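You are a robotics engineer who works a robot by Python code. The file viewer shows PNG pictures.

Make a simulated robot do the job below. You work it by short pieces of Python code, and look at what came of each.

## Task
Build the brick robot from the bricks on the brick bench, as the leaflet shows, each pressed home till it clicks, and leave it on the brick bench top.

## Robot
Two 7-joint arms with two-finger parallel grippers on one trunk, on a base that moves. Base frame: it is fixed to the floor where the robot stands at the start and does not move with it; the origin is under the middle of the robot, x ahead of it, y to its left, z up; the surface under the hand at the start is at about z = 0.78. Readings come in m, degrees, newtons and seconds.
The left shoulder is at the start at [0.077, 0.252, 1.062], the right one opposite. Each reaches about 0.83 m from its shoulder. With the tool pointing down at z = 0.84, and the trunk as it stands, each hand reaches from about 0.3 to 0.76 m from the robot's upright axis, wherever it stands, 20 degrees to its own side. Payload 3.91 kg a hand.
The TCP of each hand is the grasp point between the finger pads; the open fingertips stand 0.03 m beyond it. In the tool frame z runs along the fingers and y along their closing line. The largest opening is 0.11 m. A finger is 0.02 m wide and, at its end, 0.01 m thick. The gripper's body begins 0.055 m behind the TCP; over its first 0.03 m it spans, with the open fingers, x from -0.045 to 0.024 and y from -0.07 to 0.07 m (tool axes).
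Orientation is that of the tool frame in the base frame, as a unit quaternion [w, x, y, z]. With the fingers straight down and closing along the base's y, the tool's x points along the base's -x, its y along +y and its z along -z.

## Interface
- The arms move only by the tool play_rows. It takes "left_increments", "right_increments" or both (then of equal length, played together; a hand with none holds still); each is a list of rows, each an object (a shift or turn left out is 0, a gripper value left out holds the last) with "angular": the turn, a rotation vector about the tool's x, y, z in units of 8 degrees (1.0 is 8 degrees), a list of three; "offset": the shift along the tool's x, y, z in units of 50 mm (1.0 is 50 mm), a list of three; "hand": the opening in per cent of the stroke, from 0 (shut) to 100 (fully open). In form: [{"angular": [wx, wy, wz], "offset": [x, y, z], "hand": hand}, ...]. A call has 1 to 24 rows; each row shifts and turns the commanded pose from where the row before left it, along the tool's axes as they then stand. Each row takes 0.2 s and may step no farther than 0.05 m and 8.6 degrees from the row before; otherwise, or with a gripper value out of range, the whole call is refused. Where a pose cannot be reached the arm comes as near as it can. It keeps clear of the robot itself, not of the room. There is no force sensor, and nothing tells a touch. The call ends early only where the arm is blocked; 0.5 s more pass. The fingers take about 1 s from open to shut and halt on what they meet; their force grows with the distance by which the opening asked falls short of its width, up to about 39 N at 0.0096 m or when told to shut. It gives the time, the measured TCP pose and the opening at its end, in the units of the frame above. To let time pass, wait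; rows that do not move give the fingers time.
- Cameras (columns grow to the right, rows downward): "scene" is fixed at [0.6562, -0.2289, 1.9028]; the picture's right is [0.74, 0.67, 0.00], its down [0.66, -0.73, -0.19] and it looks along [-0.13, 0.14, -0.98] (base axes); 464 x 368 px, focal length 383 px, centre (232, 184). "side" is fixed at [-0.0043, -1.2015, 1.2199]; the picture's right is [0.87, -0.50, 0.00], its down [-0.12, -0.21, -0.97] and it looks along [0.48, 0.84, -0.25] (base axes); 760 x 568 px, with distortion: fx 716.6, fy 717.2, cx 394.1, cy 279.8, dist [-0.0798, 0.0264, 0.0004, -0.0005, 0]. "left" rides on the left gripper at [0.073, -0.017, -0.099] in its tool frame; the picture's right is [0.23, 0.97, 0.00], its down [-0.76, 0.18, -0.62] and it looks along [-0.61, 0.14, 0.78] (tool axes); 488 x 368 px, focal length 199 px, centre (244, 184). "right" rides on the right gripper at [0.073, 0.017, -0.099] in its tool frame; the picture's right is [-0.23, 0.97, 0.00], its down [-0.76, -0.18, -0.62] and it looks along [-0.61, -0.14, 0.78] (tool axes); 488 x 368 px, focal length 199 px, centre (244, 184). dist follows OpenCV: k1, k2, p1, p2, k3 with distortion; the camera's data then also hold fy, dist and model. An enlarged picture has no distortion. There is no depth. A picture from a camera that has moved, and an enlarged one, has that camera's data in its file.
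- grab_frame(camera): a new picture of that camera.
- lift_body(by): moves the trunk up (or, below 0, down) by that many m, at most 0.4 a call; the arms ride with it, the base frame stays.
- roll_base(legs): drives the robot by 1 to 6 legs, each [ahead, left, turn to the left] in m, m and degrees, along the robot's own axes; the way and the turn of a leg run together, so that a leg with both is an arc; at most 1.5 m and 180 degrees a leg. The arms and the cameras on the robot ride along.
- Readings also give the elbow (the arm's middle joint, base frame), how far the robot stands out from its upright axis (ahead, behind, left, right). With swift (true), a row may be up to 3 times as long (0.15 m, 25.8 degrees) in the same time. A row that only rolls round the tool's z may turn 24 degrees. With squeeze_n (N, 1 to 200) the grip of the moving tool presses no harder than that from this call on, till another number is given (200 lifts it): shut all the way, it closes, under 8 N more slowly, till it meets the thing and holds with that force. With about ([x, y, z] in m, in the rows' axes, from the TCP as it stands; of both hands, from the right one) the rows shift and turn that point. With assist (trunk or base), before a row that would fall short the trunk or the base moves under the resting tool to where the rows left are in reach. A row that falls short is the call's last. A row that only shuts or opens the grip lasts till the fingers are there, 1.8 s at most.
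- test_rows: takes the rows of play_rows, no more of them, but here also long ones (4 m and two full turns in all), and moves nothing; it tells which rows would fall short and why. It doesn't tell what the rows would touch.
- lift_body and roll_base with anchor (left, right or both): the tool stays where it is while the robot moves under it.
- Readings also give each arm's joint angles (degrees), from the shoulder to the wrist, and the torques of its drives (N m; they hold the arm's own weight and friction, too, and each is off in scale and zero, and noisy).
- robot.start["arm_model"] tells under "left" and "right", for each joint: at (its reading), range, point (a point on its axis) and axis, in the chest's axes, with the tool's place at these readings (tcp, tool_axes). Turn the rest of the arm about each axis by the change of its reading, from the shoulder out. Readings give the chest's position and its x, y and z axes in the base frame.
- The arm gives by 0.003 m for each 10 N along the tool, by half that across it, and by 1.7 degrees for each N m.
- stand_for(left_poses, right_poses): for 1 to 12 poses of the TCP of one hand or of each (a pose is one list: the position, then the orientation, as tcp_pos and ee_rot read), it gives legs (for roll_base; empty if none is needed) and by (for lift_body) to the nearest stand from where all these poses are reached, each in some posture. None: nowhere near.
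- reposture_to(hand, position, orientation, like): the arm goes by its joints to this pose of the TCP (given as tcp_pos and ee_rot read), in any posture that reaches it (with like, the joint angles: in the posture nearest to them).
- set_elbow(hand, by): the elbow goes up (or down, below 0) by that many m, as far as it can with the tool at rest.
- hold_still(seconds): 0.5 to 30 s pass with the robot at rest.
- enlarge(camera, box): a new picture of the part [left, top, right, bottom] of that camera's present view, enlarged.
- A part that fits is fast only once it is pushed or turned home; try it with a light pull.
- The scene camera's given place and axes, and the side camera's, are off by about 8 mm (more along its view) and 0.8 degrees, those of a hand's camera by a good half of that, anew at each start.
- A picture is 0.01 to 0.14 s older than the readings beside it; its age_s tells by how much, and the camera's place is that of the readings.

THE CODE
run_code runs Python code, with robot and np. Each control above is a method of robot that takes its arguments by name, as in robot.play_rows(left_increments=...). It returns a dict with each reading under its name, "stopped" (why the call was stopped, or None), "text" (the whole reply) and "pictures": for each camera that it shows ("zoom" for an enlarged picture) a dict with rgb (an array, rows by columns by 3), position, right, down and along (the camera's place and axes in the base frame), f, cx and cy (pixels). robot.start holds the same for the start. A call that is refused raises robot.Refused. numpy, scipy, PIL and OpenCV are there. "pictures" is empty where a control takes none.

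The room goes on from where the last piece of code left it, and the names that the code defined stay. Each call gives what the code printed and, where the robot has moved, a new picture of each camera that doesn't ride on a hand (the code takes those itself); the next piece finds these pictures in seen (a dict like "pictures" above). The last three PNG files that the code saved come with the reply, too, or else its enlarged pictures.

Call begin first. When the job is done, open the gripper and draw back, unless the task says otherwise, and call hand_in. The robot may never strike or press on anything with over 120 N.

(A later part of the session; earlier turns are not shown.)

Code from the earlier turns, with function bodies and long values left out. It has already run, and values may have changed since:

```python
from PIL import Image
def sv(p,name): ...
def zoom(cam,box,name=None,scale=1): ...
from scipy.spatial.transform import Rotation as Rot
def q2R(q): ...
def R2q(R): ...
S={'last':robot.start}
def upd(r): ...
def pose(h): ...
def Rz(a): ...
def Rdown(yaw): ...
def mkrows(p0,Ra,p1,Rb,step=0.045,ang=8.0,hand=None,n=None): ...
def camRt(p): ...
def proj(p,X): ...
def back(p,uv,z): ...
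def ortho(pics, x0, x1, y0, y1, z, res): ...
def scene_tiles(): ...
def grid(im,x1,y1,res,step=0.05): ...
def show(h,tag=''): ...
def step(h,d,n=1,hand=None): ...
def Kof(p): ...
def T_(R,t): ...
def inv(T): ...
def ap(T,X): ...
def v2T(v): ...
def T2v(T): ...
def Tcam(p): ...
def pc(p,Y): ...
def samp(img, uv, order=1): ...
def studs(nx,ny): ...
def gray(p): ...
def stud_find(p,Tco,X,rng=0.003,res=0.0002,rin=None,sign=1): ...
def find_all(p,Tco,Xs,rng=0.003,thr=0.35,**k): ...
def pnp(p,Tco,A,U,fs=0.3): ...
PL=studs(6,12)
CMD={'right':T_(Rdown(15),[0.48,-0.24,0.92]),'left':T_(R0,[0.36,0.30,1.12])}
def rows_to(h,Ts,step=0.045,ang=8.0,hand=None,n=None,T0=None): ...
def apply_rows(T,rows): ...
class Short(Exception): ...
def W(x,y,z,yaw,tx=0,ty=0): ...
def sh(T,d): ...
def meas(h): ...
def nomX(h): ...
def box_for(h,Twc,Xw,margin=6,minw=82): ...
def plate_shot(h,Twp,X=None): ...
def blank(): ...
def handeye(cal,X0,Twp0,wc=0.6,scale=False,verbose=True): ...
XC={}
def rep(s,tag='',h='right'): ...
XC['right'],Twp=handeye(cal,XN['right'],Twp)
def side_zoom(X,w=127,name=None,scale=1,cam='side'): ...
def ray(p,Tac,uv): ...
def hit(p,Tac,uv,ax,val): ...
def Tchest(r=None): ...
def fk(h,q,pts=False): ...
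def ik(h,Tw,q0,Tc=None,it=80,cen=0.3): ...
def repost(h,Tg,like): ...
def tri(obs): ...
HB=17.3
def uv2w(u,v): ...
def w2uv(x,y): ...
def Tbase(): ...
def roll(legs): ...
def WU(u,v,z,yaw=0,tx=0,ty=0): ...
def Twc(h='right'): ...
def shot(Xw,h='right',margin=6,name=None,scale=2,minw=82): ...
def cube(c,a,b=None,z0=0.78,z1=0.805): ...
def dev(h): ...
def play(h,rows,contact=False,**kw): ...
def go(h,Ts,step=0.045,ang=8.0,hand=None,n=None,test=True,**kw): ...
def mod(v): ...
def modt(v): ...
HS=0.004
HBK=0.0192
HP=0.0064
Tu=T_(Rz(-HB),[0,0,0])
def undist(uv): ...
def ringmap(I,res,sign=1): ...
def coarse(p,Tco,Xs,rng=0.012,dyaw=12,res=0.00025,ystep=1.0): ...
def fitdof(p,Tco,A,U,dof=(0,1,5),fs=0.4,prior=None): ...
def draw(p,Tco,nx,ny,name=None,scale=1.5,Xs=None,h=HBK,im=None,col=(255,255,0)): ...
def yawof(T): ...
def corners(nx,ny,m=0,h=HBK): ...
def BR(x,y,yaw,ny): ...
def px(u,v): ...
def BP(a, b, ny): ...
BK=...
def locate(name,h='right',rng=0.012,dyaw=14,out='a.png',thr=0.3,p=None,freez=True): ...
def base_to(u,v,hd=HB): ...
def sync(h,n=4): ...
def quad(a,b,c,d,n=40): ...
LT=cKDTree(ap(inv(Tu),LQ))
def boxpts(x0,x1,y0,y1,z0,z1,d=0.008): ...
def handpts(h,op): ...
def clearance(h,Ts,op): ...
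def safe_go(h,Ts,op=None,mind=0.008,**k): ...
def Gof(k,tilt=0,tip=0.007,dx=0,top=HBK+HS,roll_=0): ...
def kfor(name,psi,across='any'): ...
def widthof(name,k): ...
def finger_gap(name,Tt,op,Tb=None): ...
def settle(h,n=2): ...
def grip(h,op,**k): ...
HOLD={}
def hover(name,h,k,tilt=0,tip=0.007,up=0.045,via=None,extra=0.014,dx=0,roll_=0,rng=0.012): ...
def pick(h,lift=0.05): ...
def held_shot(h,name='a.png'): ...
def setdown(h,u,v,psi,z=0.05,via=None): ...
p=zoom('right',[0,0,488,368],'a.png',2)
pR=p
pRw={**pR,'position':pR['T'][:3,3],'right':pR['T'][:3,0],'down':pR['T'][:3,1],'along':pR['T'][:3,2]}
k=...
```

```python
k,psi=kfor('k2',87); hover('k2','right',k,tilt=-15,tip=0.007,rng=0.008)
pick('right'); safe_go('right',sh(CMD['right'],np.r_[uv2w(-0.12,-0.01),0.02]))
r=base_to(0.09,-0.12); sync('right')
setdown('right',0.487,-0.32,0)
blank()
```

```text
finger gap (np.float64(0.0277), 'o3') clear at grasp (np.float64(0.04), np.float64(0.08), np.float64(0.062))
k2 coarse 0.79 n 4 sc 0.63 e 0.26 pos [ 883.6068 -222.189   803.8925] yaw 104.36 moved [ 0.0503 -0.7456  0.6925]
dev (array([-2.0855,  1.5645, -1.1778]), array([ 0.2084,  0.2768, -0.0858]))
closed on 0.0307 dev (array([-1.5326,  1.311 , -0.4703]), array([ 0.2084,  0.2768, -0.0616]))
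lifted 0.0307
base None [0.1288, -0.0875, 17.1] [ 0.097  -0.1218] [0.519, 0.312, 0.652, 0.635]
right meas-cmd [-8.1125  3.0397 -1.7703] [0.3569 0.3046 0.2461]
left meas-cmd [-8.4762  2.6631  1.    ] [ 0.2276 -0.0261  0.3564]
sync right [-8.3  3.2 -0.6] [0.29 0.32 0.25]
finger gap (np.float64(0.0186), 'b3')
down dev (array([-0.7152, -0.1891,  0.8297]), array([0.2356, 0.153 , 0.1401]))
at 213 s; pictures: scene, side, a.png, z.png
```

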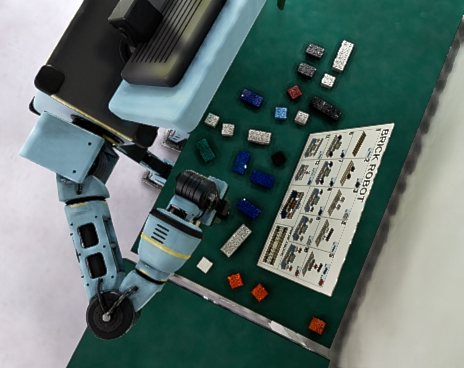

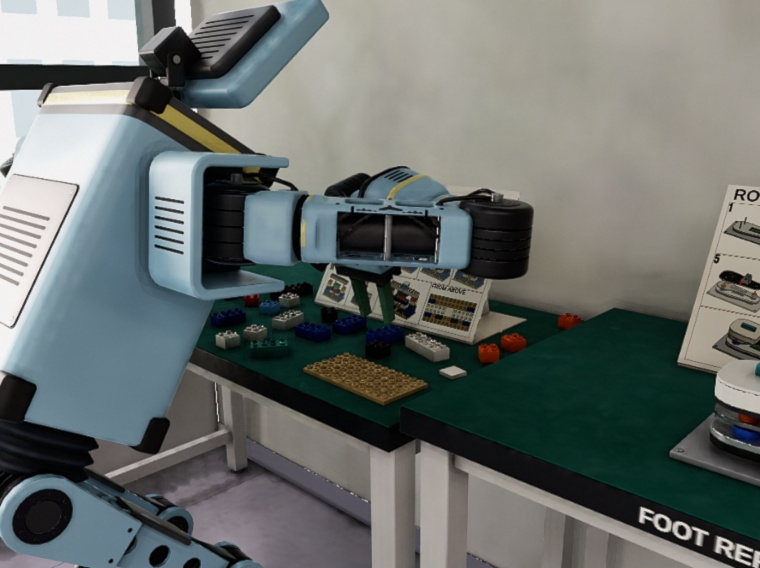

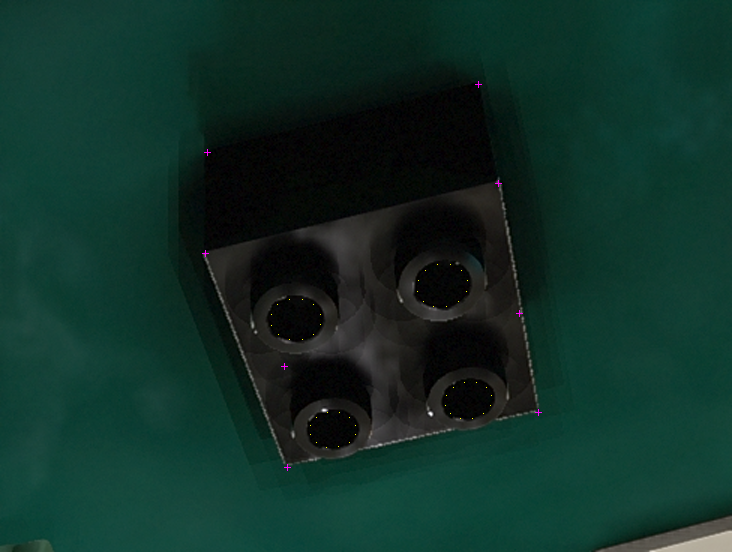

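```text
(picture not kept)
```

```python
def roll(legs):
    B0=Tbase(); r=upd(robot.roll_base(legs=[[float(x) for x in l] for l in legs])); B1=Tbase()
    for h in CMD:
        CMD[h]=B1@inv(B0)@CMD[h]; a,b=dev(h); CMD[h][:3,3]+=a*1e-3; CMD[h][:3,:3]=Rz(b[2])@CMD[h][:3,:3]
    print('base',r['stopped'],r['robot x, y, heading'],w2uv(*B1[:2,3]))
    if r['stopped']: print(r['text']); raise Short('base')
    sync('right'); return r
safe_go('right',WU(0.52,-0.53,0.92,0,0,-20))
r=base_to(0.19,-0.12)
k,psi=kfor('o3',0); hover('o3','right',k,tilt=-20,tip=0.0075,rng=0.008,up=0.04,via=[WU(0.83,-0.53,0.89,0,0,-20)])
```

```text
base None [0.2138, -0.0523, 17.3] [ 0.1886 -0.1135]
sync right [-0.1 -0.7  1.4] [ 0.32  0.48 -0.02]
finger gap (np.float64(0.141), 'o2') clear at grasp (np.float64(0.018), np.float64(0.051), np.float64(0.022))
clearance leaflet/wall/forearm (np.float64(0.018), np.float64(0.051), np.float64(0.022))
o3 coarse 1.04 n 4 sc 0.89 e 0.31 pos [ 961.2615 -215.9094  804.8796] yaw 105.71 moved [-1.1936  0.2941  1.6796]
dev (array([ 0.1199,  0.89  , -2.4908]), array([0.2785, 0.6192, 0.0697]))
at 220 s; pictures: scene, side, a.png
```

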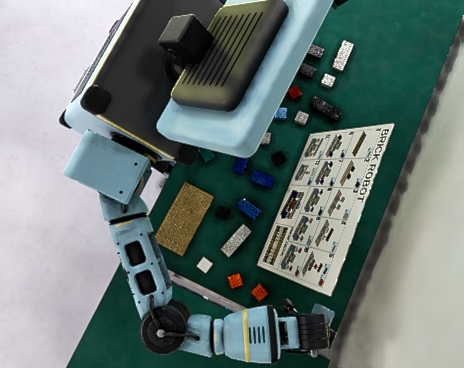

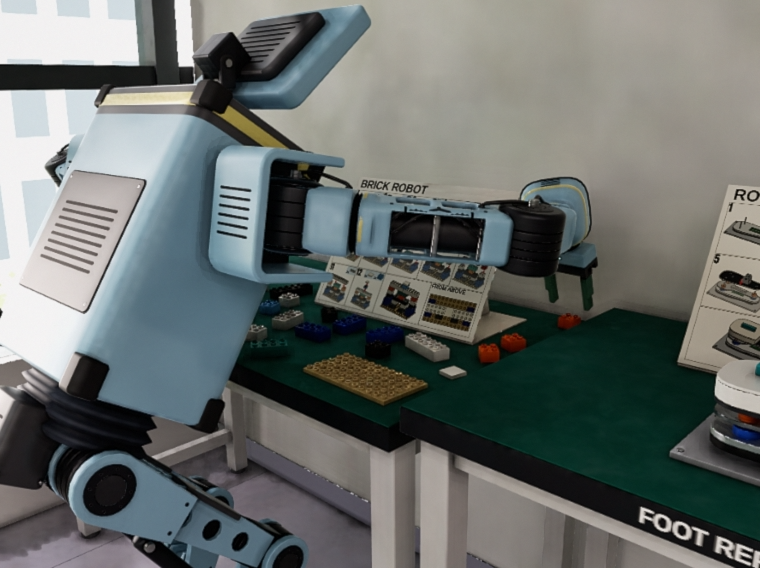

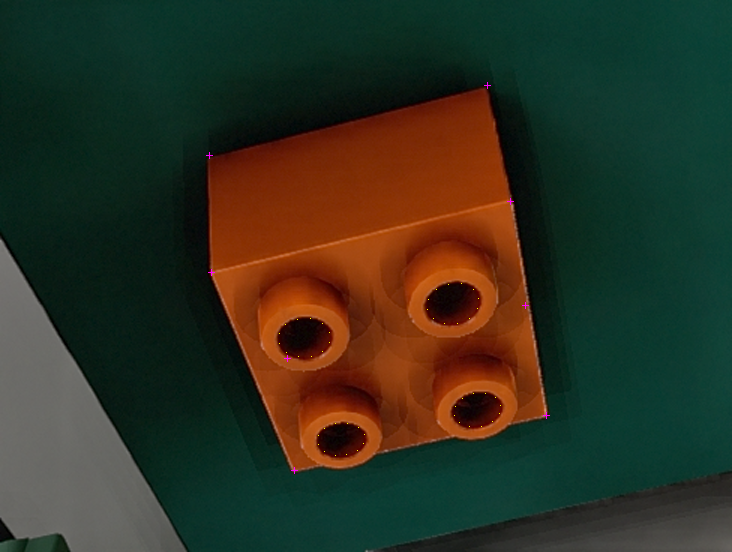

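```python
def sync(h,n=4):
    D=[];Y=[]
    for k in range(n):
        d=np.array([[3,3,3],[-3,-3,-3],[-3,3,3],[3,-3,-3]][k%4])*1e-3
        play(h,rows_to(h,[sh(CMD[h],d)],n=1)+[{'offset':[0,0,0]}],contact=True)
        a,b=dev(h); D.append(a);Y.append(b)
    D=np.mean(D,0);Y=np.mean(Y,0); CMD[h][:3,3]+=D*1e-3; CMD[h][:3,:3]=Rot.from_rotvec(np.radians(Y)).as_matrix()@CMD[h][:3,:3]
    print('sync',h,D.round(1),Y.round(2))
pick('right',0.04); safe_go('right',[WU(0.83,-0.53,0.89,0,0,-20),WU(0.64,-0.53,0.90,0,0,-20)])
r=base_to(0.09,-0.12)
setdown('right',0.487,-0.39,0)
k,psi=kfor('o2',66); hover('o2','right',k,tilt=-15,tip=0.007,rng=0.008,via=[WU(0.6,-0.5,0.89,40,0,-15)])
pick('right'); setdown('right',0.48,-0.245,0,via=[WU(0.58,-0.48,0.88,40,0,-15)])
safe_go('right',WU(0.45,-0.45,0.98,0))
blank()
```

```text
closed on 0.0305 dev (array([-0.6843,  0.2879, -1.7704]), array([0.2788, 0.6191, 0.1159]))
lifted 0.0305
clearance leaflet/wall/forearm (np.float64(0.038), np.float64(0.059), np.float64(0.042))
base None [0.1222, -0.0932, 17.3] [ 0.089  -0.1253]
sync right [-1.  -1.1 -0.3] [ 0.35  0.45 -0.02]
finger gap (np.float64(0.0203), 'k2')
right hand would fall short: row 4 (row 4: joint 4 at its end (1 is at the shoulder); short by 0.016 m and 0.0 degrees; the last pose is in reach with the trunk moved by 0.05 m; with assist the robot looks for a place from which the rows are in reach)
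Traceback (most recent call last):
  File "code41", line 12, in <module>
    setdown('right',0.487,-0.39,0)
    ~~~~~~~^^^^^^^^^^^^^^^^^^^^^^^
  File "code31", line 68, in setdown
    safe_go(h,(via or [])+[sh(Tg,[0,0,z])]); settle(h,1); go(h,sh(Tg,[0,0,0.008]),step=0.025); go(h,sh(Tg,[0,0,-0.0005]),step=0.004); settle(h,2); print('down dev',dev(h))
    ~~~~~~~^^^^^^^^^^^^^^^^^^^^^^^^^^^^^^^^
  File "code31", line 30, in safe_go
    return go(h,Ts,**k)
  File "code21", line 20, in go
    if 'every row is in reach' not in t['text']: print(t['text']); raise Short('reach')
                                                                   ^^^^^^^^^^^^^^^^^^^^
Short: reach
at 231 s; pictures: scene, side
```

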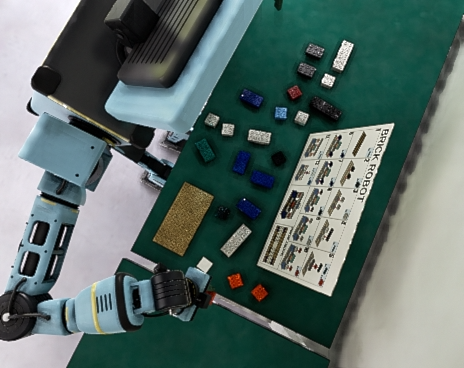

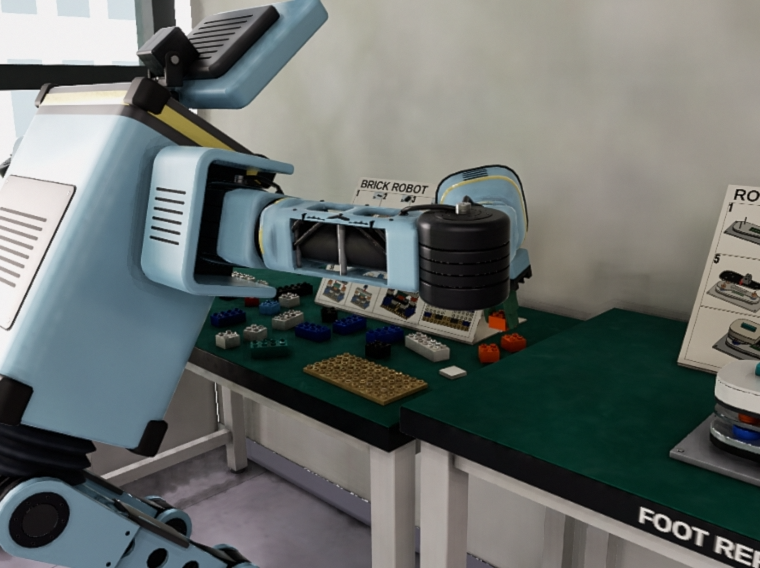

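```python
r=base_to(0.045,-0.12)
setdown('right',0.487,-0.39,0)
k,psi=kfor('o2',66); hover('o2','right',k,tilt=-15,tip=0.007,rng=0.008,via=[WU(0.6,-0.5,0.89,40,0,-15)])
pick('right'); setdown('right',0.48,-0.245,0,via=[WU(0.58,-0.48,0.88,40,0,-15)])
safe_go('right',WU(0.45,-0.45,0.98,0))
blank()
```

```text
base None [0.0802, -0.0986, 17.1] [ 0.0473 -0.118 ]
sync right [ 0.6 -0.3  0.5] [0.   0.03 0.05]
finger gap (np.float64(0.0203), 'k2')
down dev (array([-0.5483, -0.5136,  0.1296]), array([-0.0964,  0.1642,  0.3352]))
finger gap (np.float64(0.0152), 'o1') clear at grasp (np.float64(0.044), np.float64(0.181), np.float64(0.092))
o2 coarse 1.01 n 4 sc 0.87 e 0.07 pos [ 787.1327 -255.2672  803.6673] yaw 82.69 moved [-1.5507  0.3149  0.4673]
dev (array([-0.6343,  1.5884,  0.2222]), array([-0.01  ,  0.0753,  0.2403]))
closed on 0.0306 dev (array([-0.7447, -1.1314, -0.5451]), array([-0.0911,  0.0636,  0.0373]))
lifted 0.0306
finger gap (np.float64(0.0214), 'b1')
down dev (array([-0.0287, -0.1146,  0.0549]), array([0.0914, 0.246 , 0.2398]))
at 255 s; pictures: scene, side, a.png, z.png
```

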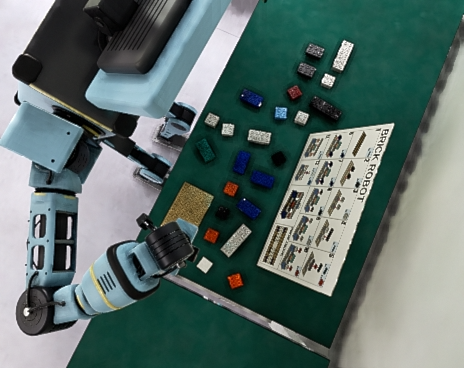

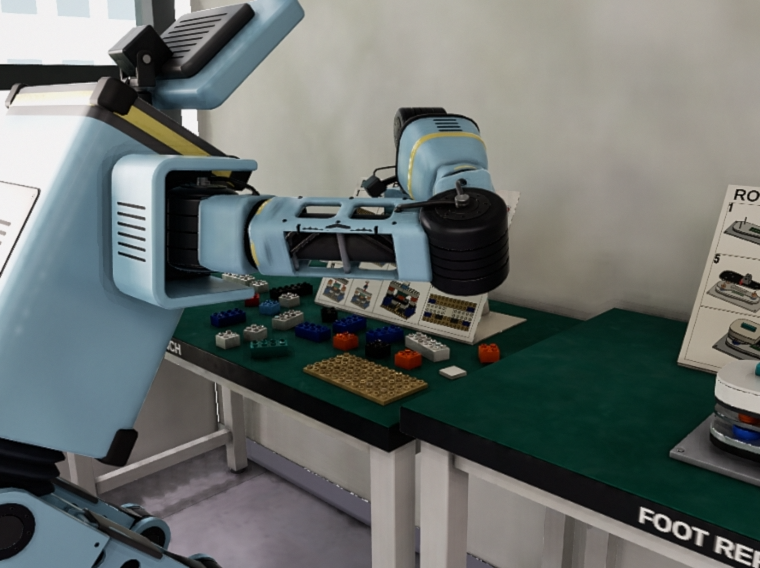

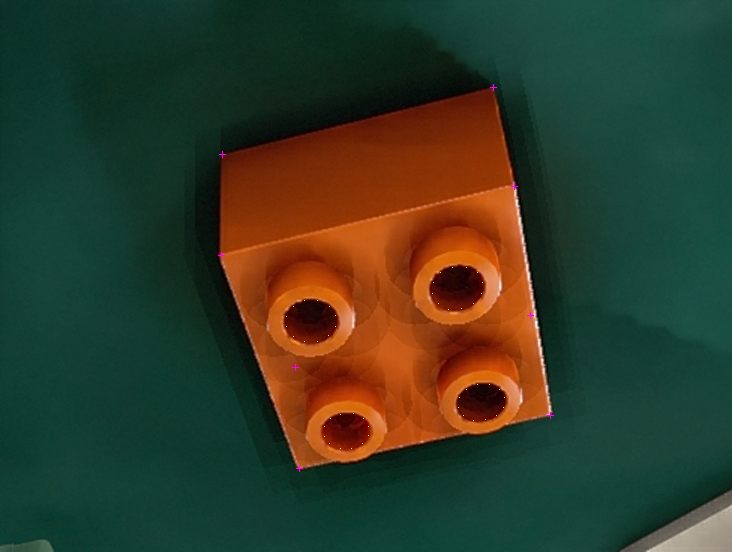

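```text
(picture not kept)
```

```python
Tc0=inv(Tbase())@Tchest(); qn=np.array([120,45,-90,105,95,-90,30.])
def chest_at(u,v): return T_(Rz(HB),np.r_[uv2w(u,v),0])@Tc0
def reach(u,v,Tg):
    q,e,mg,el=ik('right',Tg,qn,chest_at(u,v),it=60); return ('%4.0f'%mg if e<5e-4 else '   x')+'/%3.0f'%q[3]
tg=[('foot1',0),('foot2',0),('w4',0),('s2',90),('hip',-10),('w1',0),('w2',17),('teal',-35),('lb',17),('o1',43)]
print([n for n,_ in tg])
for u,v in [(0.05,0.2),(0.08,0.16),(0.05,0.1),(0.03,0.0),(0.03,-0.1)]:
    print((u,v),[reach(u,v,WU(*w2uv(*BK[n]['T'][:2,3]),0.817,psi)) for n,psi in tg])
    print('     plate',[reach(u,v,WU(0.392,vv,z,psi)) for vv in(-0.30,-0.46) for z in(0.82,0.96) for psi in(-92,-2,88)])
print(S['last']['stands out'],S['last']['left_elbow'])
```

```text
['foot1', 'foot2', 'w4', 's2', 'hip', 'w1', 'w2', 'teal', 'lb', 'o1']
(0.05, 0.2) ['  30/ 94', '  25/ 83', '  29/ 75', '  15/ 53', '  29/ 78', '   x/144', '   4/140', '   2/142', '  29/112', '  19/ 21']
     plate ['  23/121', '  23/121', '  23/121', '  24/120', '  24/120', '  24/120', '  41/ 92', '  41/ 92', '  41/ 92', '  26/ 91', '  26/ 91', '  24/ 91']
(0.08, 0.16) ['  30/ 95', '  19/ 82', '  29/ 78', '  10/ 53', '  29/ 83', '   x/144', '   x/144', '   x/144', '  28/116', '  28/ 57']
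     plate ['  12/132', '  12/132', '  12/132', '  14/130', '  14/130', '  14/130', '  39/105', '  39/105', '  39/105', '  31/103', '  31/103', '  30/103']
(0.05, 0.1) ['  20/ 77', '   7/ 60', '  15/ 56', '   x/  2', '  28/ 66', '   x/144', '   5/139', '   x/144', '  30/104', '  28/ 62']
     plate ['  10/134', '  10/134', '  10/134', '  11/132', '  11/132', '  11/132', '  32/112', '  32/112', '  32/112', '  29/110', '  29/110', '  28/110']
(0.03, 0.0) ['   x/ 41', '   x/ 32', '   x/ 14', '   x/ 19', '   1/ 25', '   9/135', '  17/127', '   3/141', '  29/ 86', '  28/ 74']
     plate ['   8/136', '   8/136', '   8/136', '   9/135', '   9/135', '   9/135', '  21/123', '  21/123', '  21/123', '  12/122', '  12/122', '  12/122']
(0.03, -0.1) ['   x/  2', '   x/  6', '   x/ 19', '   x/ 19', '   x/ 19', '  23/121', '  30/114', '  13/131', '  11/ 65', '  28/ 84']
     plate ['   x/136', '   8/136', '   8/136', '   x/134', '  10/134', '  10/134', '  11/133', '  11/133', '  11/133', '  12/132', '  11/132', '  11/132']
[0.455, 0.311, 0.653, 0.627] [0.0292, 0.4946, 1.0696]
at 255 s; pictures: none, as the robot has not moved
```

```python
sync('left'); safe_go('left',WU(0.40,0.17,1.02,-30)); print(S['last']['stands out'])
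r=base_to(0.05,0.18)
repost('right',WU(0.45,-0.10,0.97,0),S['last']['right_joint angles']); print(dev('right'))
k,psi=kfor('foot1',0,'width'); print(k,psi)
hover('foot1','right',k,tip=0.0065,via=[WU(0.5,0.15,0.92,0)])
```

```text
sync left [ 0.2  0.4 -0.4] [0.15 0.01 0.  ]
[0.455, 0.311, 0.615, 0.628]
base None [-0.0067, 0.1827, 17.3] [0.0479 0.1764]
sync right [ 1.2 -1.1  0.4] [ 0.13 -0.1  -0.  ]
None [126.5, 63.4, -74.8, 126.6, 103.0, -103.9, 65.1] [0.3919, -0.2535, 1.081]
 t 265.1 [459.3  38.2 969.5] [ 0.   -0.12 17.14] 0.0454
(array([-0.0798, -0.1426, -0.5   ]), array([ 0.0172, -0.1133, -0.1648]))
1 0.0
finger gap (np.float64(0.0206), 'foot2') clear at grasp (np.float64(0.146), np.float64(0.321), np.float64(0.166))
foot1 coarse 1.02 n 6 sc 0.84 e 0.09 pos [455.8767 341.0406 801.6035] yaw -72.39 moved [ 1.5809  0.5405 -1.5965]
dev (array([-0.2958, -0.9001,  2.    ]), array([ 0.0172, -0.1133, -0.1648]))
at 268 s; pictures: scene, side, a.png
```

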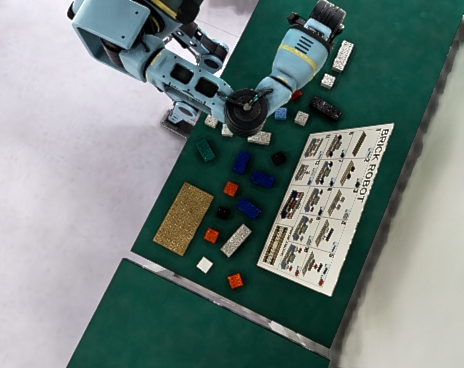

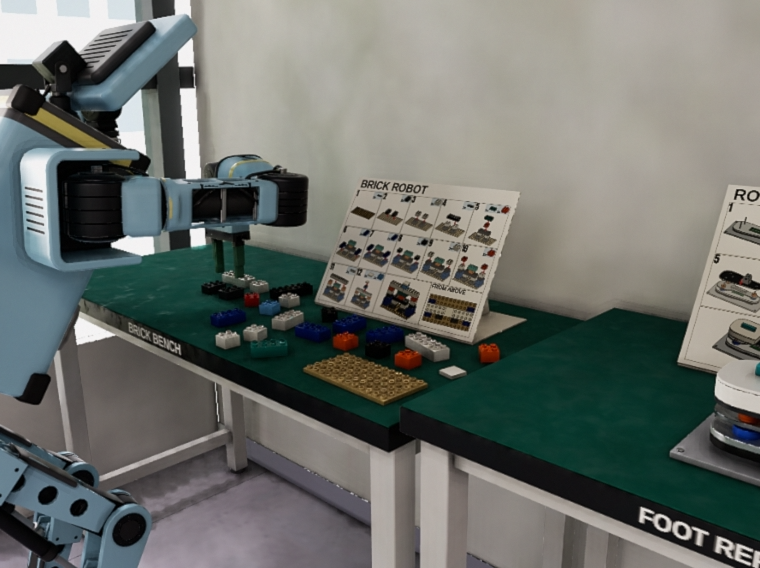

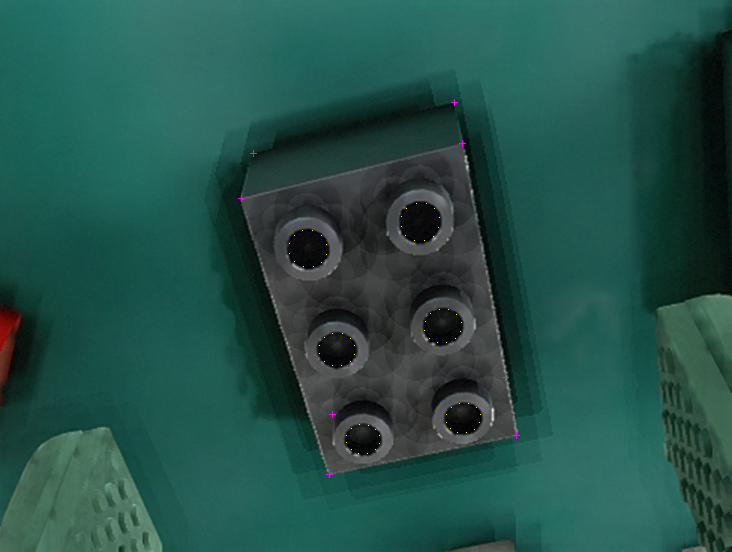

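```python
PLACED=[]  # dicts: name,c (x,y),lev,ex,ey (studs along plate x,y)
def struct():
    pts=[PL]; boxes=[]
    for b in PLACED:
        z=b['lev']*HBK
        pts.append(studs(b['ex'],b['ey'])+[b['c'][0],b['c'][1],z])
        boxes.append((np.eye(4),np.array([b['c'][0]-b['ex']*.008,b['c'][1]-b['ey']*.008,z-HS-HBK]),np.array([b['c'][0]+b['ex']*.008,b['c'][1]+b['ey']*.008,z-0.0005])))
    return np.vstack(pts),boxes
def visible(Xs,cam,boxes,rad=0.0042):
    offs=np.array([[0,0,0],[rad,0,0],[-rad,0,0],[0,rad,0],[0,-rad,0]]); ok=np.ones(len(Xs),bool)
    for Tb,lo,hi in boxes:
        Ti=inv(Tb); o=ap(Ti,cam); P=ap(Ti,Xs[:,None,:]+offs[None]); d=P-o
        with np.errstate(all='ignore'): t0=(lo-o)/d; t1=(hi-o)/d
        tn=np.minimum(t0,t1).max(-1); tf=np.maximum(t0,t1).min(-1)
        ok&=~((tn<tf)&(tn<1)&(tf>0)).any(1)
    return ok
def hand_boxes(Tpt,op):
    return [(Tpt,np.array([-.011,op/2,-.06]),np.array([.011,op/2+.016,.031])),(Tpt,np.array([-.011,-op/2-.016,-.06]),np.array([.011,-op/2,.031])),(Tpt,np.array([-.045,-.07,-.11]),np.array([.025,.07,-.05]))]
def inhand(h='right',out='a.png',dof=(0,1,2,5),rng=0.002):
    H=HOLD[h]; ny=BK[H['name']]['ny']; Xs=studs(2,ny); Gm=H.get('Gm',H['G'])
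    Tb=CMD[h]@inv(Gm); p=shot(ap(Tb,corners(2,ny,0.002)),h,2); Tco=inv(XC[h])@inv(Gm)
    for r_ in (rng,0.0008):
        A,U,Sc=find_all(p,Tco,Xs,r_,0.4); Tco,e=fitdof(p,Tco,A,U,dof,prior=[.002,.002,.002,.02,.02,.02])
    H['Gm']=inv(XC[h]@Tco); H['p']=p; H['Tco']=Tco; draw(p,Tco,2,ny,out)
    D=XC[h]@Tco; D0=inv(H['G'])
    T6,e6=fitdof(p,Tco,A,U,range(6)); D6=XC[h]@T6
    f=lambda D:(((D[:3,3]-D0[:3,3])*1e3).round(2),np.degrees(Rot.from_matrix(D[:3,:3]@D0[:3,:3].T).as_rotvec()).round(2))
    print('in hand n',len(A),'e %.2f'%e.std(),*f(D),'| 6dof e %.2f'%e6.std(),*f(D6))
def target(c,lev,psi,h='right',dz=0):
    H=HOLD[h]; H['Tpb']=T_(Rz(psi-90*H['k']),[c[0]*1e-3,c[1]*1e-3,lev*HBK+dz]); H['lev']=lev; H['c']=np.array(c)*1e-3
    ny=BK[H['name']]['ny']; H['ex'],H['ey']=(2,ny) if (round(psi/90)-H['k'])%2==0 else (ny,2)
    print('target footprint x,y studs',H['ex'],H['ey'])
def see_struct(h='right',held=True,out='b.png',rng=0.003,R=0.075,focus=None,show_im=True):
    global Twp
    H=HOLD.get(h); Xs,boxes=struct(); Tpt=inv(Twp)@CMD[h]; Tpc=Tpt@XC[h]
    boxes=boxes+hand_boxes(Tpt,S['last'][h+'_opening'])
    if held:
        ny=BK[H['name']]['ny']; boxes.append((Tpt@inv(H['Gm']),np.array([-.0165,-ny*.008-.0005,-H.get('hh',HS+HBK)]),np.array([.0165,ny*.008+.0005,0])))
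    ok=visible(Xs,Tpc[:3,3],boxes); uv=pc({'f':199.1,'cx':244,'cy':184},ap(inv(Tpc),Xs)); ok&=(uv[:,0]>8)&(uv[:,0]<480)&(uv[:,1]>8)&(uv[:,1]<360)
    fc=H['c'] if focus is None else np.array(focus)
    near=ok&(np.linalg.norm(Xs[:,:2]-fc,axis=1)<R)
    if near.sum()<10: near=ok
    Xb=Xs[near]
    if held: Xb=np.vstack([Xb,ap(Tpt@inv(H['Gm']),corners(2,ny))])
    p=shot(ap(Twp,Xb),h,10); Tco=inv(Tpc); Xv=Xs[ok]
    A,U,Sc=find_all(p,Tco,Xv,rng,0.55); Tco,e=fitdof(p,Tco,A,U,range(6),1.0,prior=[.003,.003,.003,.01,.01,.01])
    A,U,Sc=find_all(p,Tco,Xv,0.0009,0.6); Tco,e=fitdof(p,Tco,A,U,range(6),0.2,prior=[.003,.003,.003,.01,.01,.01])
    Tn=p['T']@Tco; d=inv(Twp)@Tn; Twp=Tn
    if out:
        im=draw(p,Tco,6,12,None,Xs=A,h=HP)
        if held: draw(p,inv(XC[h])@inv(H['Gm']),2,ny,None,im=im,col=(0,255,255))
        Image.fromarray(im).save(out)
    S['sp']=(p,Tco,A,U,e)
    msg='struct n %d e %.2f max %.2f shift %s'%(len(A),e.std(),np.abs(e).max(),(d[:3,3]*1e3).round(1))
    if held:
        Tb=inv(Twp)@CMD[h]@inv(H['Gm']); pb=np.array([0,0,-H.get('hh',HS+HBK)])
        ep=(ap(Tb,pb)-ap(H['Tpb'],pb))*1e3; er=np.degrees(Rot.from_matrix(Tb[:3,:3]@H['Tpb'][:3,:3].T).as_rotvec())
        print(msg,'| brick off',ep.round(2),er.round(2)); return ep,er
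    print(msg)
def tool_at(up,h='right'):
    H=HOLD[h]; return Twp@sh(H['Tpb'],[0,0,up])@H['Gm']
pick('right',0.06); inhand()
target((-8,32),1,0)
safe_go('right',[sh(CMD['right'],[0,0,0.02]),tool_at(0.07),tool_at(0.025)]); settle('right')
see_struct(rng=0.006);
```

```text
closed on 0.0304 dev (array([-0.4767, -1.3406,  0.9965]), array([ 0.0175, -0.1133, -0.0041]))
lifted 0.0304
in hand n 6 e 0.38 [ 0.57  0.03 -1.5 ] [-0.  0. -0.] | 6dof e 0.27 [ 0.22 -0.05 -0.98] [-0.   -0.66 -0.07]
target footprint x,y studs 3 2
struct n 29 e 0.11 max 0.45 shift [-0.5 -0.9  0.6] | brick off [ 0.56  0.93 24.46] [ 0.05  0.11 -0.06]
at 277 s; pictures: scene, side, a.png, b.png
```

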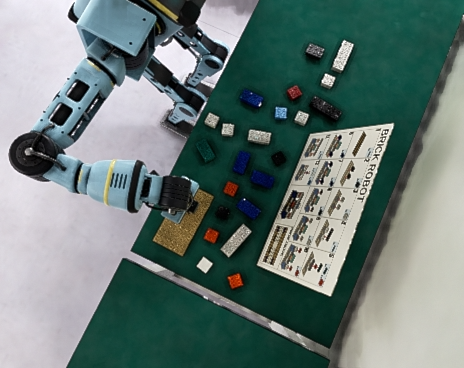

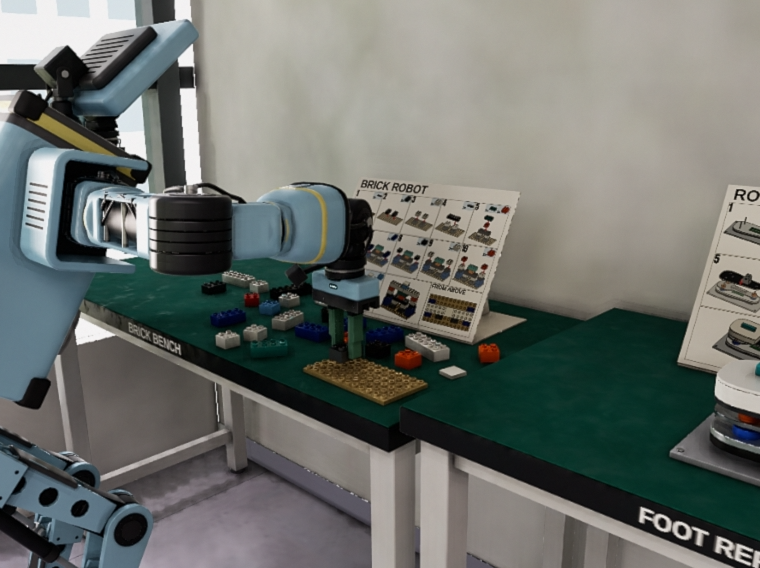

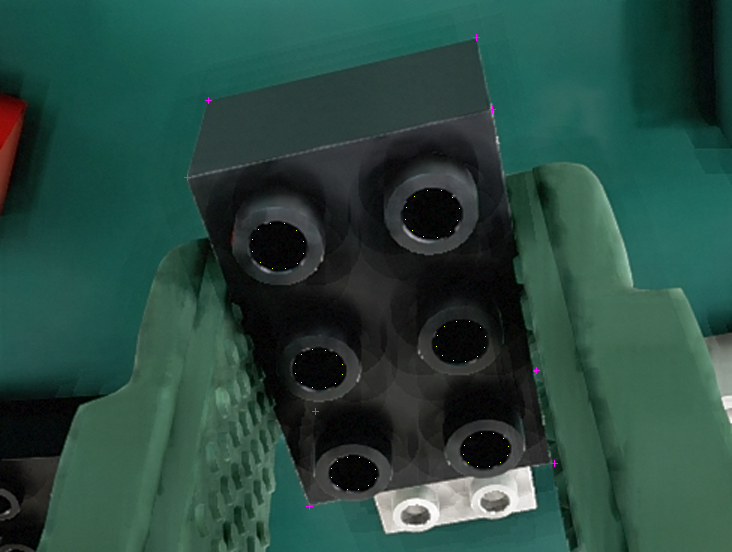

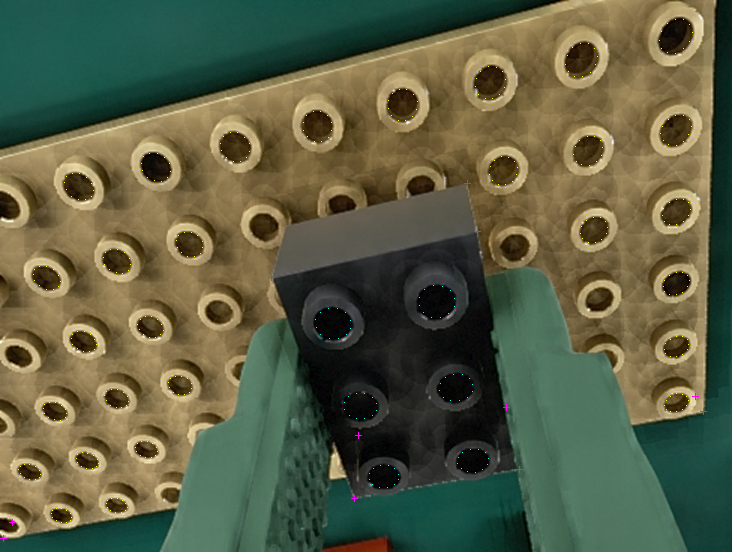

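```python
def align(up=0.0065,h='right',tol=0.25,n=4,out='b.png',**k):
    for i in range(n):
        go(h,tool_at(up,h),step=0.012,ang=4); settle(h,2)
        ep,er=see_struct(h,out=out,**k)
        if np.hypot(*ep[:2])<tol and abs(er[2])<0.25 and abs(ep[2]-up*1e3)<1: break
    return ep,er
inhand(); align();
```

```text
in hand n 6 e 0.44 [ 0.64 -0.01 -1.6 ] [-0.    0.   -0.11] | 6dof e 0.30 [ 0.23 -0.11 -0.99] [-0.32 -0.8  -0.23]
struct n 29 e 0.11 max 0.48 shift [ 0.1  0.7 -0.2] | brick off [-0.13 -0.75  6.77] [0.03 0.16 0.02]
struct n 28 e 0.10 max 0.33 shift [ 0.6 -0.2 -0.2] | brick off [-0.61  0.15  6.71] [0.04 0.12 0.03]
struct n 29 e 0.11 max 0.45 shift [-0.3 -0.5 -0.3] | brick off [0.24 0.54 6.67] [-0.16 -0.53  0.04]
struct n 29 e 0.10 max 0.38 shift [-0.3 -0.6 -0.1] | brick off [0.3  0.63 6.61] [0.04 0.15 0.05]
at 281 s; pictures: scene, side, a.png, b.png
```

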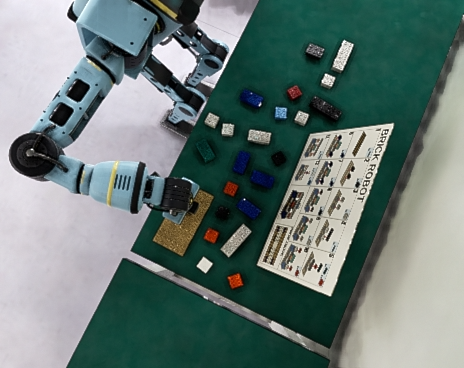

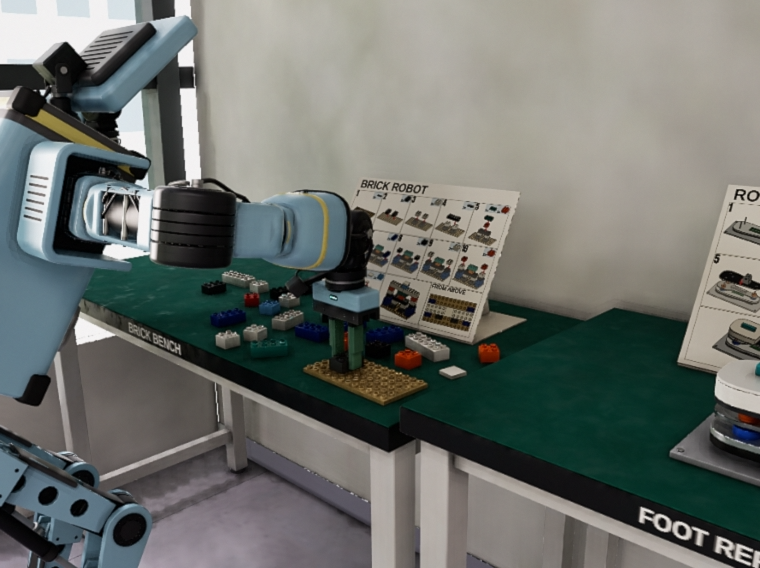

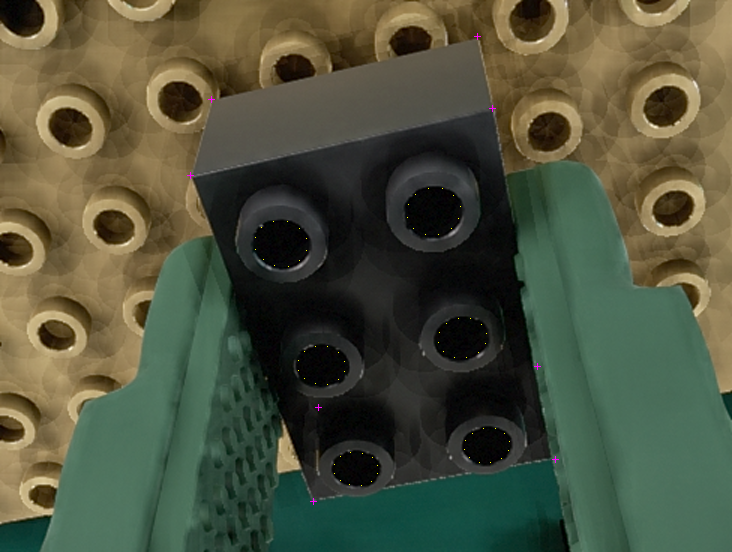

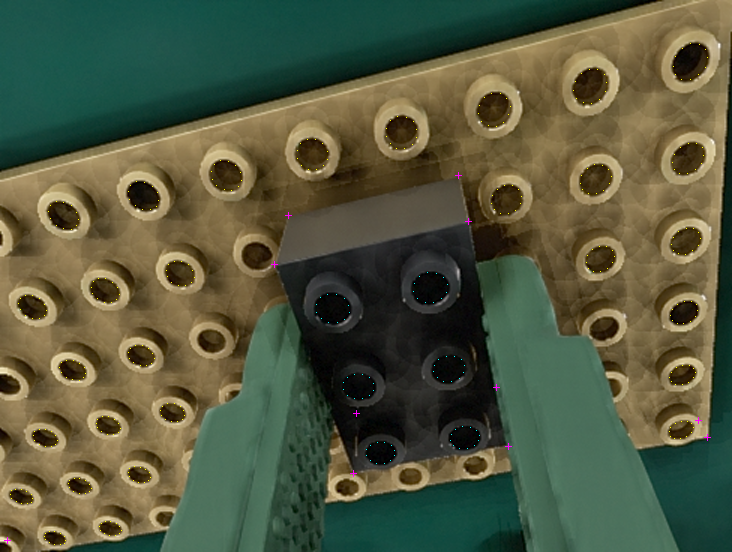

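```python
for i in range(3):
    upd(robot.hold_still(seconds=0.6)); ep,er=see_struct(out=None)
for i in range(5):
    d=-0.5*Twp[:3,:3]@np.r_[ep[:2],0]*1e-3
    go('right',sh(CMD['right'],d),test=False); ep,er=see_struct(out=None)
    upd(robot.hold_still(seconds=0.6)); ep,er=see_struct(out=None)
blank()
```

```text
struct n 29 e 0.12 max 0.51 shift [ 0.1  0.  -0. ] | brick off [0.21 0.6  6.65] [0.07 0.13 0.05]
struct n 29 e 0.12 max 0.42 shift [ 0.  0. -0.] | brick off [0.21 0.56 6.67] [0.06 0.13 0.04]
struct n 29 e 0.12 max 0.44 shift [-0. -0.  0.] | brick off [0.21 0.58 6.67] [0.07 0.13 0.04]
struct n 28 e 0.11 max 0.40 shift [ 0.3  1.1 -0. ] | brick off [-0.19 -0.8   6.68] [0.06 0.14 0.01]
struct n 28 e 0.10 max 0.33 shift [ 0.1 -0.   0. ] | brick off [-0.25 -0.79  6.63] [0.04 0.14 0.03]
struct n 29 e 0.09 max 0.29 shift [0.1 0.4 0. ] | brick off [-0.26 -0.79  6.61] [0.04 0.13 0.02]
struct n 28 e 0.11 max 0.39 shift [-0.1 -0.  -0. ] | brick off [-0.21 -0.77  6.64] [0.05 0.15 0.03]
struct n 29 e 0.11 max 0.44 shift [-0.4 -1.  -0. ] | brick off [0.29 0.63 6.64] [0.03 0.15 0.06]
struct n 29 e 0.12 max 0.49 shift [0.1 0.  0.1] | brick off [0.24 0.62 6.59] [0.07 0.14 0.05]
struct n 29 e 0.11 max 0.44 shift [-0.1 -0.3 -0. ] | brick off [0.23 0.59 6.59] [0.06 0.14 0.05]
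struct n 29 e 0.11 max 0.39 shift [ 0.  0. -0.] | brick off [0.23 0.57 6.62] [0.06 0.12 0.04]
struct n 28 e 0.11 max 0.41 shift [ 0.7  0.3 -0.1] | brick off [-0.62  0.02  6.69] [0.04 0.11 0.02]
struct n 28 e 0.10 max 0.36 shift [ 0.1 -0.1  0.1] | brick off [-0.74  0.08  6.59] [0.04 0.14 0.03]
at 288 s; pictures: scene, side, z.png
```

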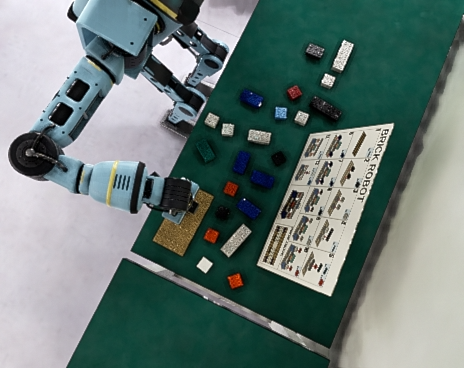

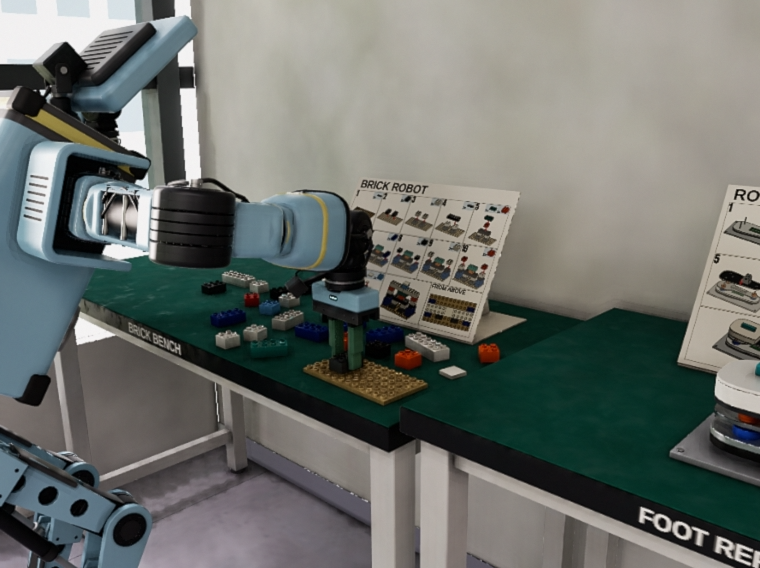

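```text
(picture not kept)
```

```python
def avgT(Ts):
    return T_(Rot.from_matrix(np.array([T[:3,:3] for T in Ts])).mean().as_matrix(),np.mean([T[:3,3] for T in Ts],0))
def align(ups=(0.010,0.008,0.006),h='right',out='b.png',**k):
    global Twp
    Ts=[]
    for up in ups:
        go(h,tool_at(up,h),step=0.012,ang=4); settle(h,2)
        ep,er=see_struct(h,out=out,**k); Ts.append(Twp.copy()); Twp=avgT(Ts)
    HOLD[h]['Tseat']=tool_at(0,h); HOLD[h]['Twp']=Twp.copy()
    return ep,er
def push(up,h='right',step=0.002,look=True,out='b.png',ih=False,d=(0,0),**k):
    global Twp
    H=HOLD[h]; go(h,sh(H['Tseat'],H['Twp'][:3,:3]@np.array([d[0],d[1],up])),step=step,contact=True,test=False); settle(h,2)
    print('push %.1f'%(up*1e3),'dev',*[x.round(1) for x in dev(h)],'op',S['last'][h+'_opening'],'tq',S['last'][h+'_joint torques'])
    if ih: inhand(h,dof=range(6))
    if look:
        Twp=CMD[h]@inv(T_(np.eye(3),[0,0,0]))@inv(T_(CMD[h][:3,:3],CMD[h][:3,3]+np.array([0,0,max(0,dev(h)[0][2])*1e-3])))@H['Twp']
        return see_struct(h,out=out,**k)
align(); push(0.002)
```

```text
struct n 29 e 0.11 max 0.38 shift [-0.7  0.3  0.4] | brick off [ 0.73 -0.3   9.61] [0.04 0.15 0.03]
struct n 29 e 0.13 max 0.54 shift [ 0.7 -0.1 -0.5] | brick off [-0.74  0.07  8.53] [0.05 0.15 0.02]
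struct n 28 e 0.12 max 0.54 shift [ 0.1 -0.4 -0. ] | brick off [-0.16  0.43  6.04] [0.04 0.14 0.04]
push 2.0 dev [-1.7  1.5  2. ] [-0.1  0.   0.2] op 0.0303 tq [3.7, 3.24, 9.82, 1.89, 0.18, 0.29, 0.03]
struct n 30 e 0.09 max 0.33 shift [ 0.2 -0.1  0.2] | brick off [-0.22  0.1   3.67] [-0.16 -0.25  0.05]
at 293 s; pictures: scene, side, b.png
```

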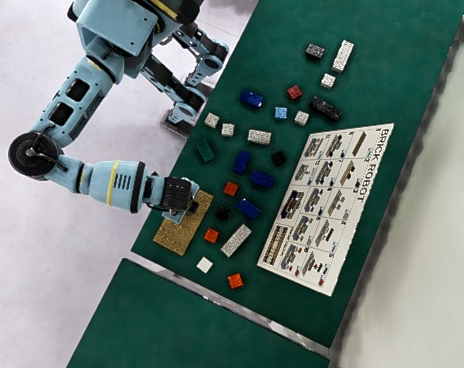

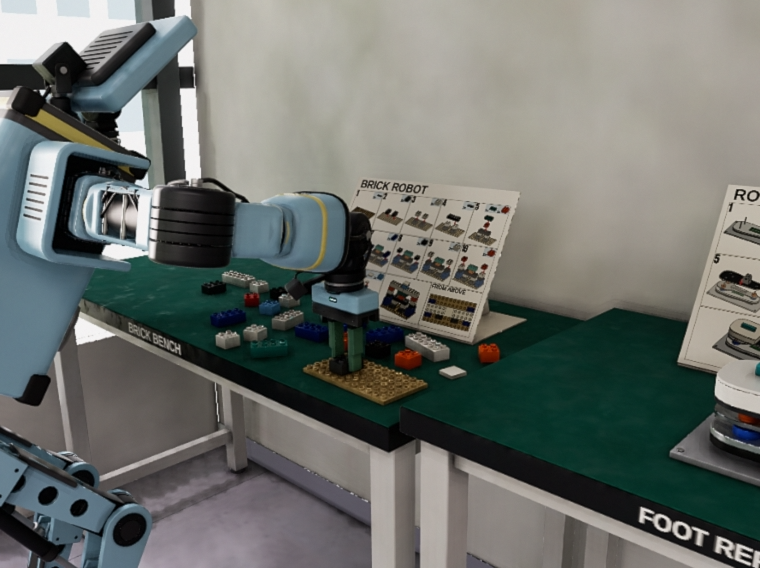

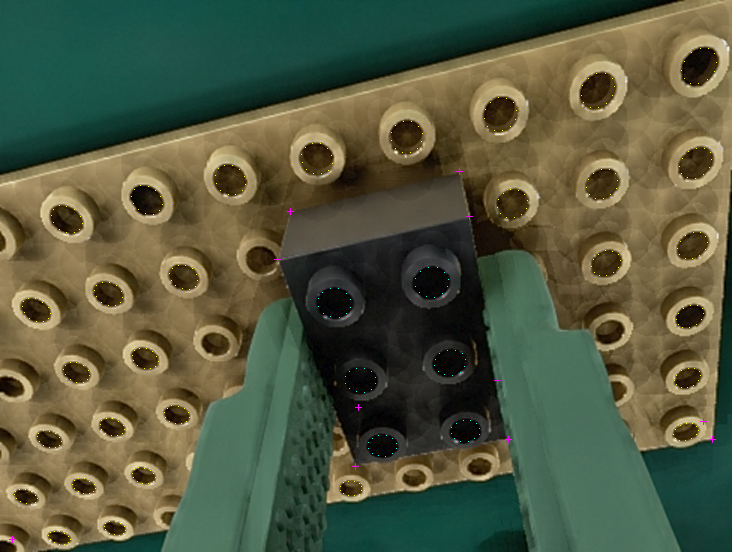

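```python
for up in (-0.001,-0.004):
    ep,er=push(up,ih=True)
    if ep[2]<0.8: break
```

```text
push -1.0 dev [-1.6  1.4  4.7] [-0.1  0.   0.2] op 0.0303 tq [3.17, 3.34, 8.67, 1.13, -0.23, 0.55, 0.04]
in hand n 6 e 0.18 [ 0.41 -0.06 -1.26] [ 0.08 -0.55 -0.19] | 6dof e 0.18 [ 0.41 -0.06 -1.26] [ 0.08 -0.55 -0.19]
struct n 30 e 0.10 max 0.37 shift [ 0.2 -0.1  0.2] | brick off [ 0.25 -0.    3.07] [-0.15 -0.8   0.13]
push -4.0 dev [-0.5  1.3  6.5] [-0.   0.1  0.2] op 0.0303 tq [2.1, 3.09, 7.69, 1.22, -0.27, 0.65, 0.04]
in hand n 6 e 0.19 [ 0.36 -0.07 -1.18] [ 0.02 -0.6  -0.18] | 6dof e 0.19 [ 0.36 -0.07 -1.18] [ 0.02 -0.6  -0.18]
struct n 30 e 0.11 max 0.37 shift [ 0.2 -0.1  1. ] | brick off [0.33 0.01 0.93] [-0.07 -0.86  0.12]
at 295 s; pictures: scene, side, a.png, b.png
```

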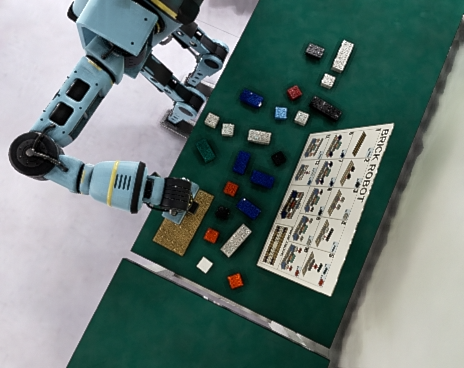

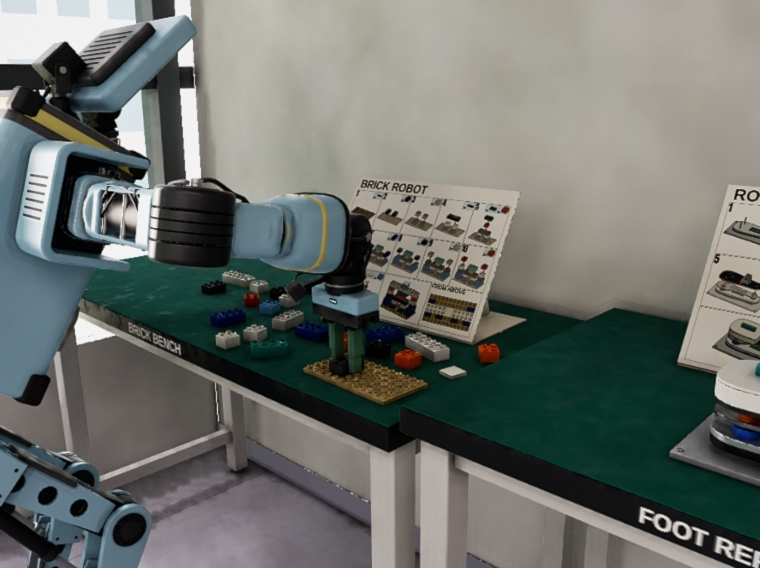

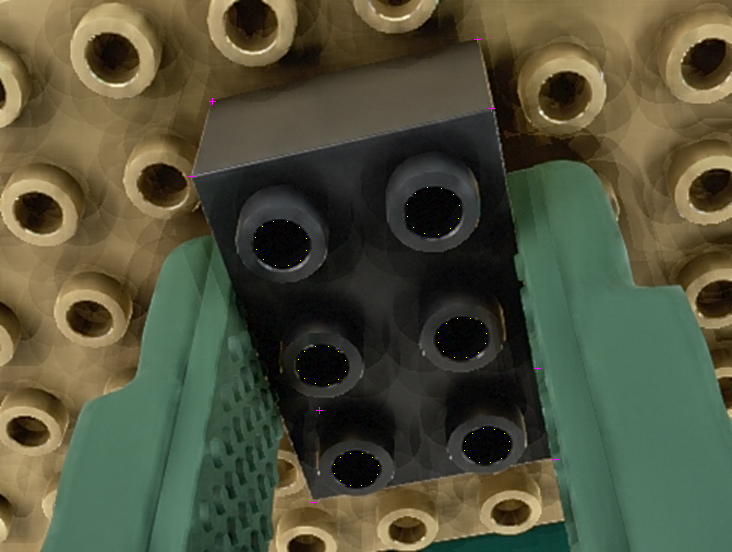

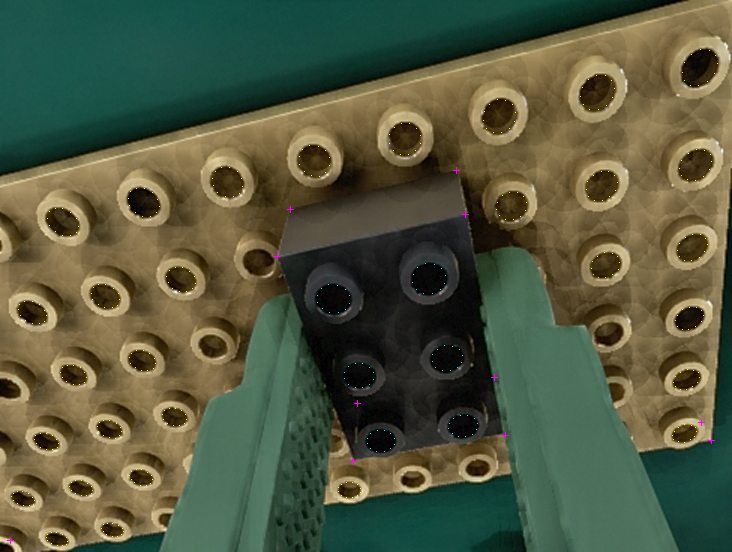

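```python
for up in (-0.006,-0.008,-0.011):
    ep,er=push(up,ih=True)
ps=side_zoom(ap(Twp,[0,0.02,0.01])+[-0.008,0.004,0],127,'c.png',1.2)
```

```text
push -6.0 dev [-1.3  1.2  7. ] [-0.   0.1  0.2] op 0.0303 tq [1.75, 2.92, 6.44, 1.09, -0.31, 0.82, 0.1]
in hand n 6 e 0.14 [ 0.38 -0.07 -1.2 ] [ 0.04 -0.55 -0.2 ] | 6dof e 0.14 [ 0.38 -0.07 -1.2 ] [ 0.04 -0.55 -0.2 ]
struct n 30 e 0.11 max 0.36 shift [ 0.2 -0.1  0.4] | brick off [0.28 0.01 0.07] [-0.07 -0.78  0.13]
push -8.0 dev [-1.3  1.2  8.9] [-0.   0.1  0.2] op 0.0303 tq [0.37, 2.43, 5.02, 0.72, -0.27, 0.88, 0.16]
in hand n 6 e 0.14 [ 0.43 -0.05 -1.28] [ 0.08 -0.52 -0.14] | 6dof e 0.14 [ 0.43 -0.05 -1.28] [ 0.08 -0.52 -0.14]
struct n 30 e 0.11 max 0.40 shift [ 0.2 -0.1  0.4] | brick off [0.21 0.01 0.1 ] [-0.1  -0.69  0.07]
push -11.0 dev [-1.2  1.2 11.9] [-0.   0.1  0.2] op 0.0303 tq [-0.92, 2.37, 2.48, 1.69, -0.4, 1.39, 0.1]
in hand n 6 e 0.14 [ 0.39 -0.06 -1.24] [ 0.07 -0.51 -0.17] | 6dof e 0.14 [ 0.39 -0.06 -1.24] [ 0.07 -0.51 -0.17]
struct n 30 e 0.11 max 0.37 shift [ 0.3 -0.1  0.4] | brick off [0.25 0.   0.05] [-0.09 -0.69  0.1 ]
at 298 s; pictures: scene, side, a.png, b.png, c.png
```

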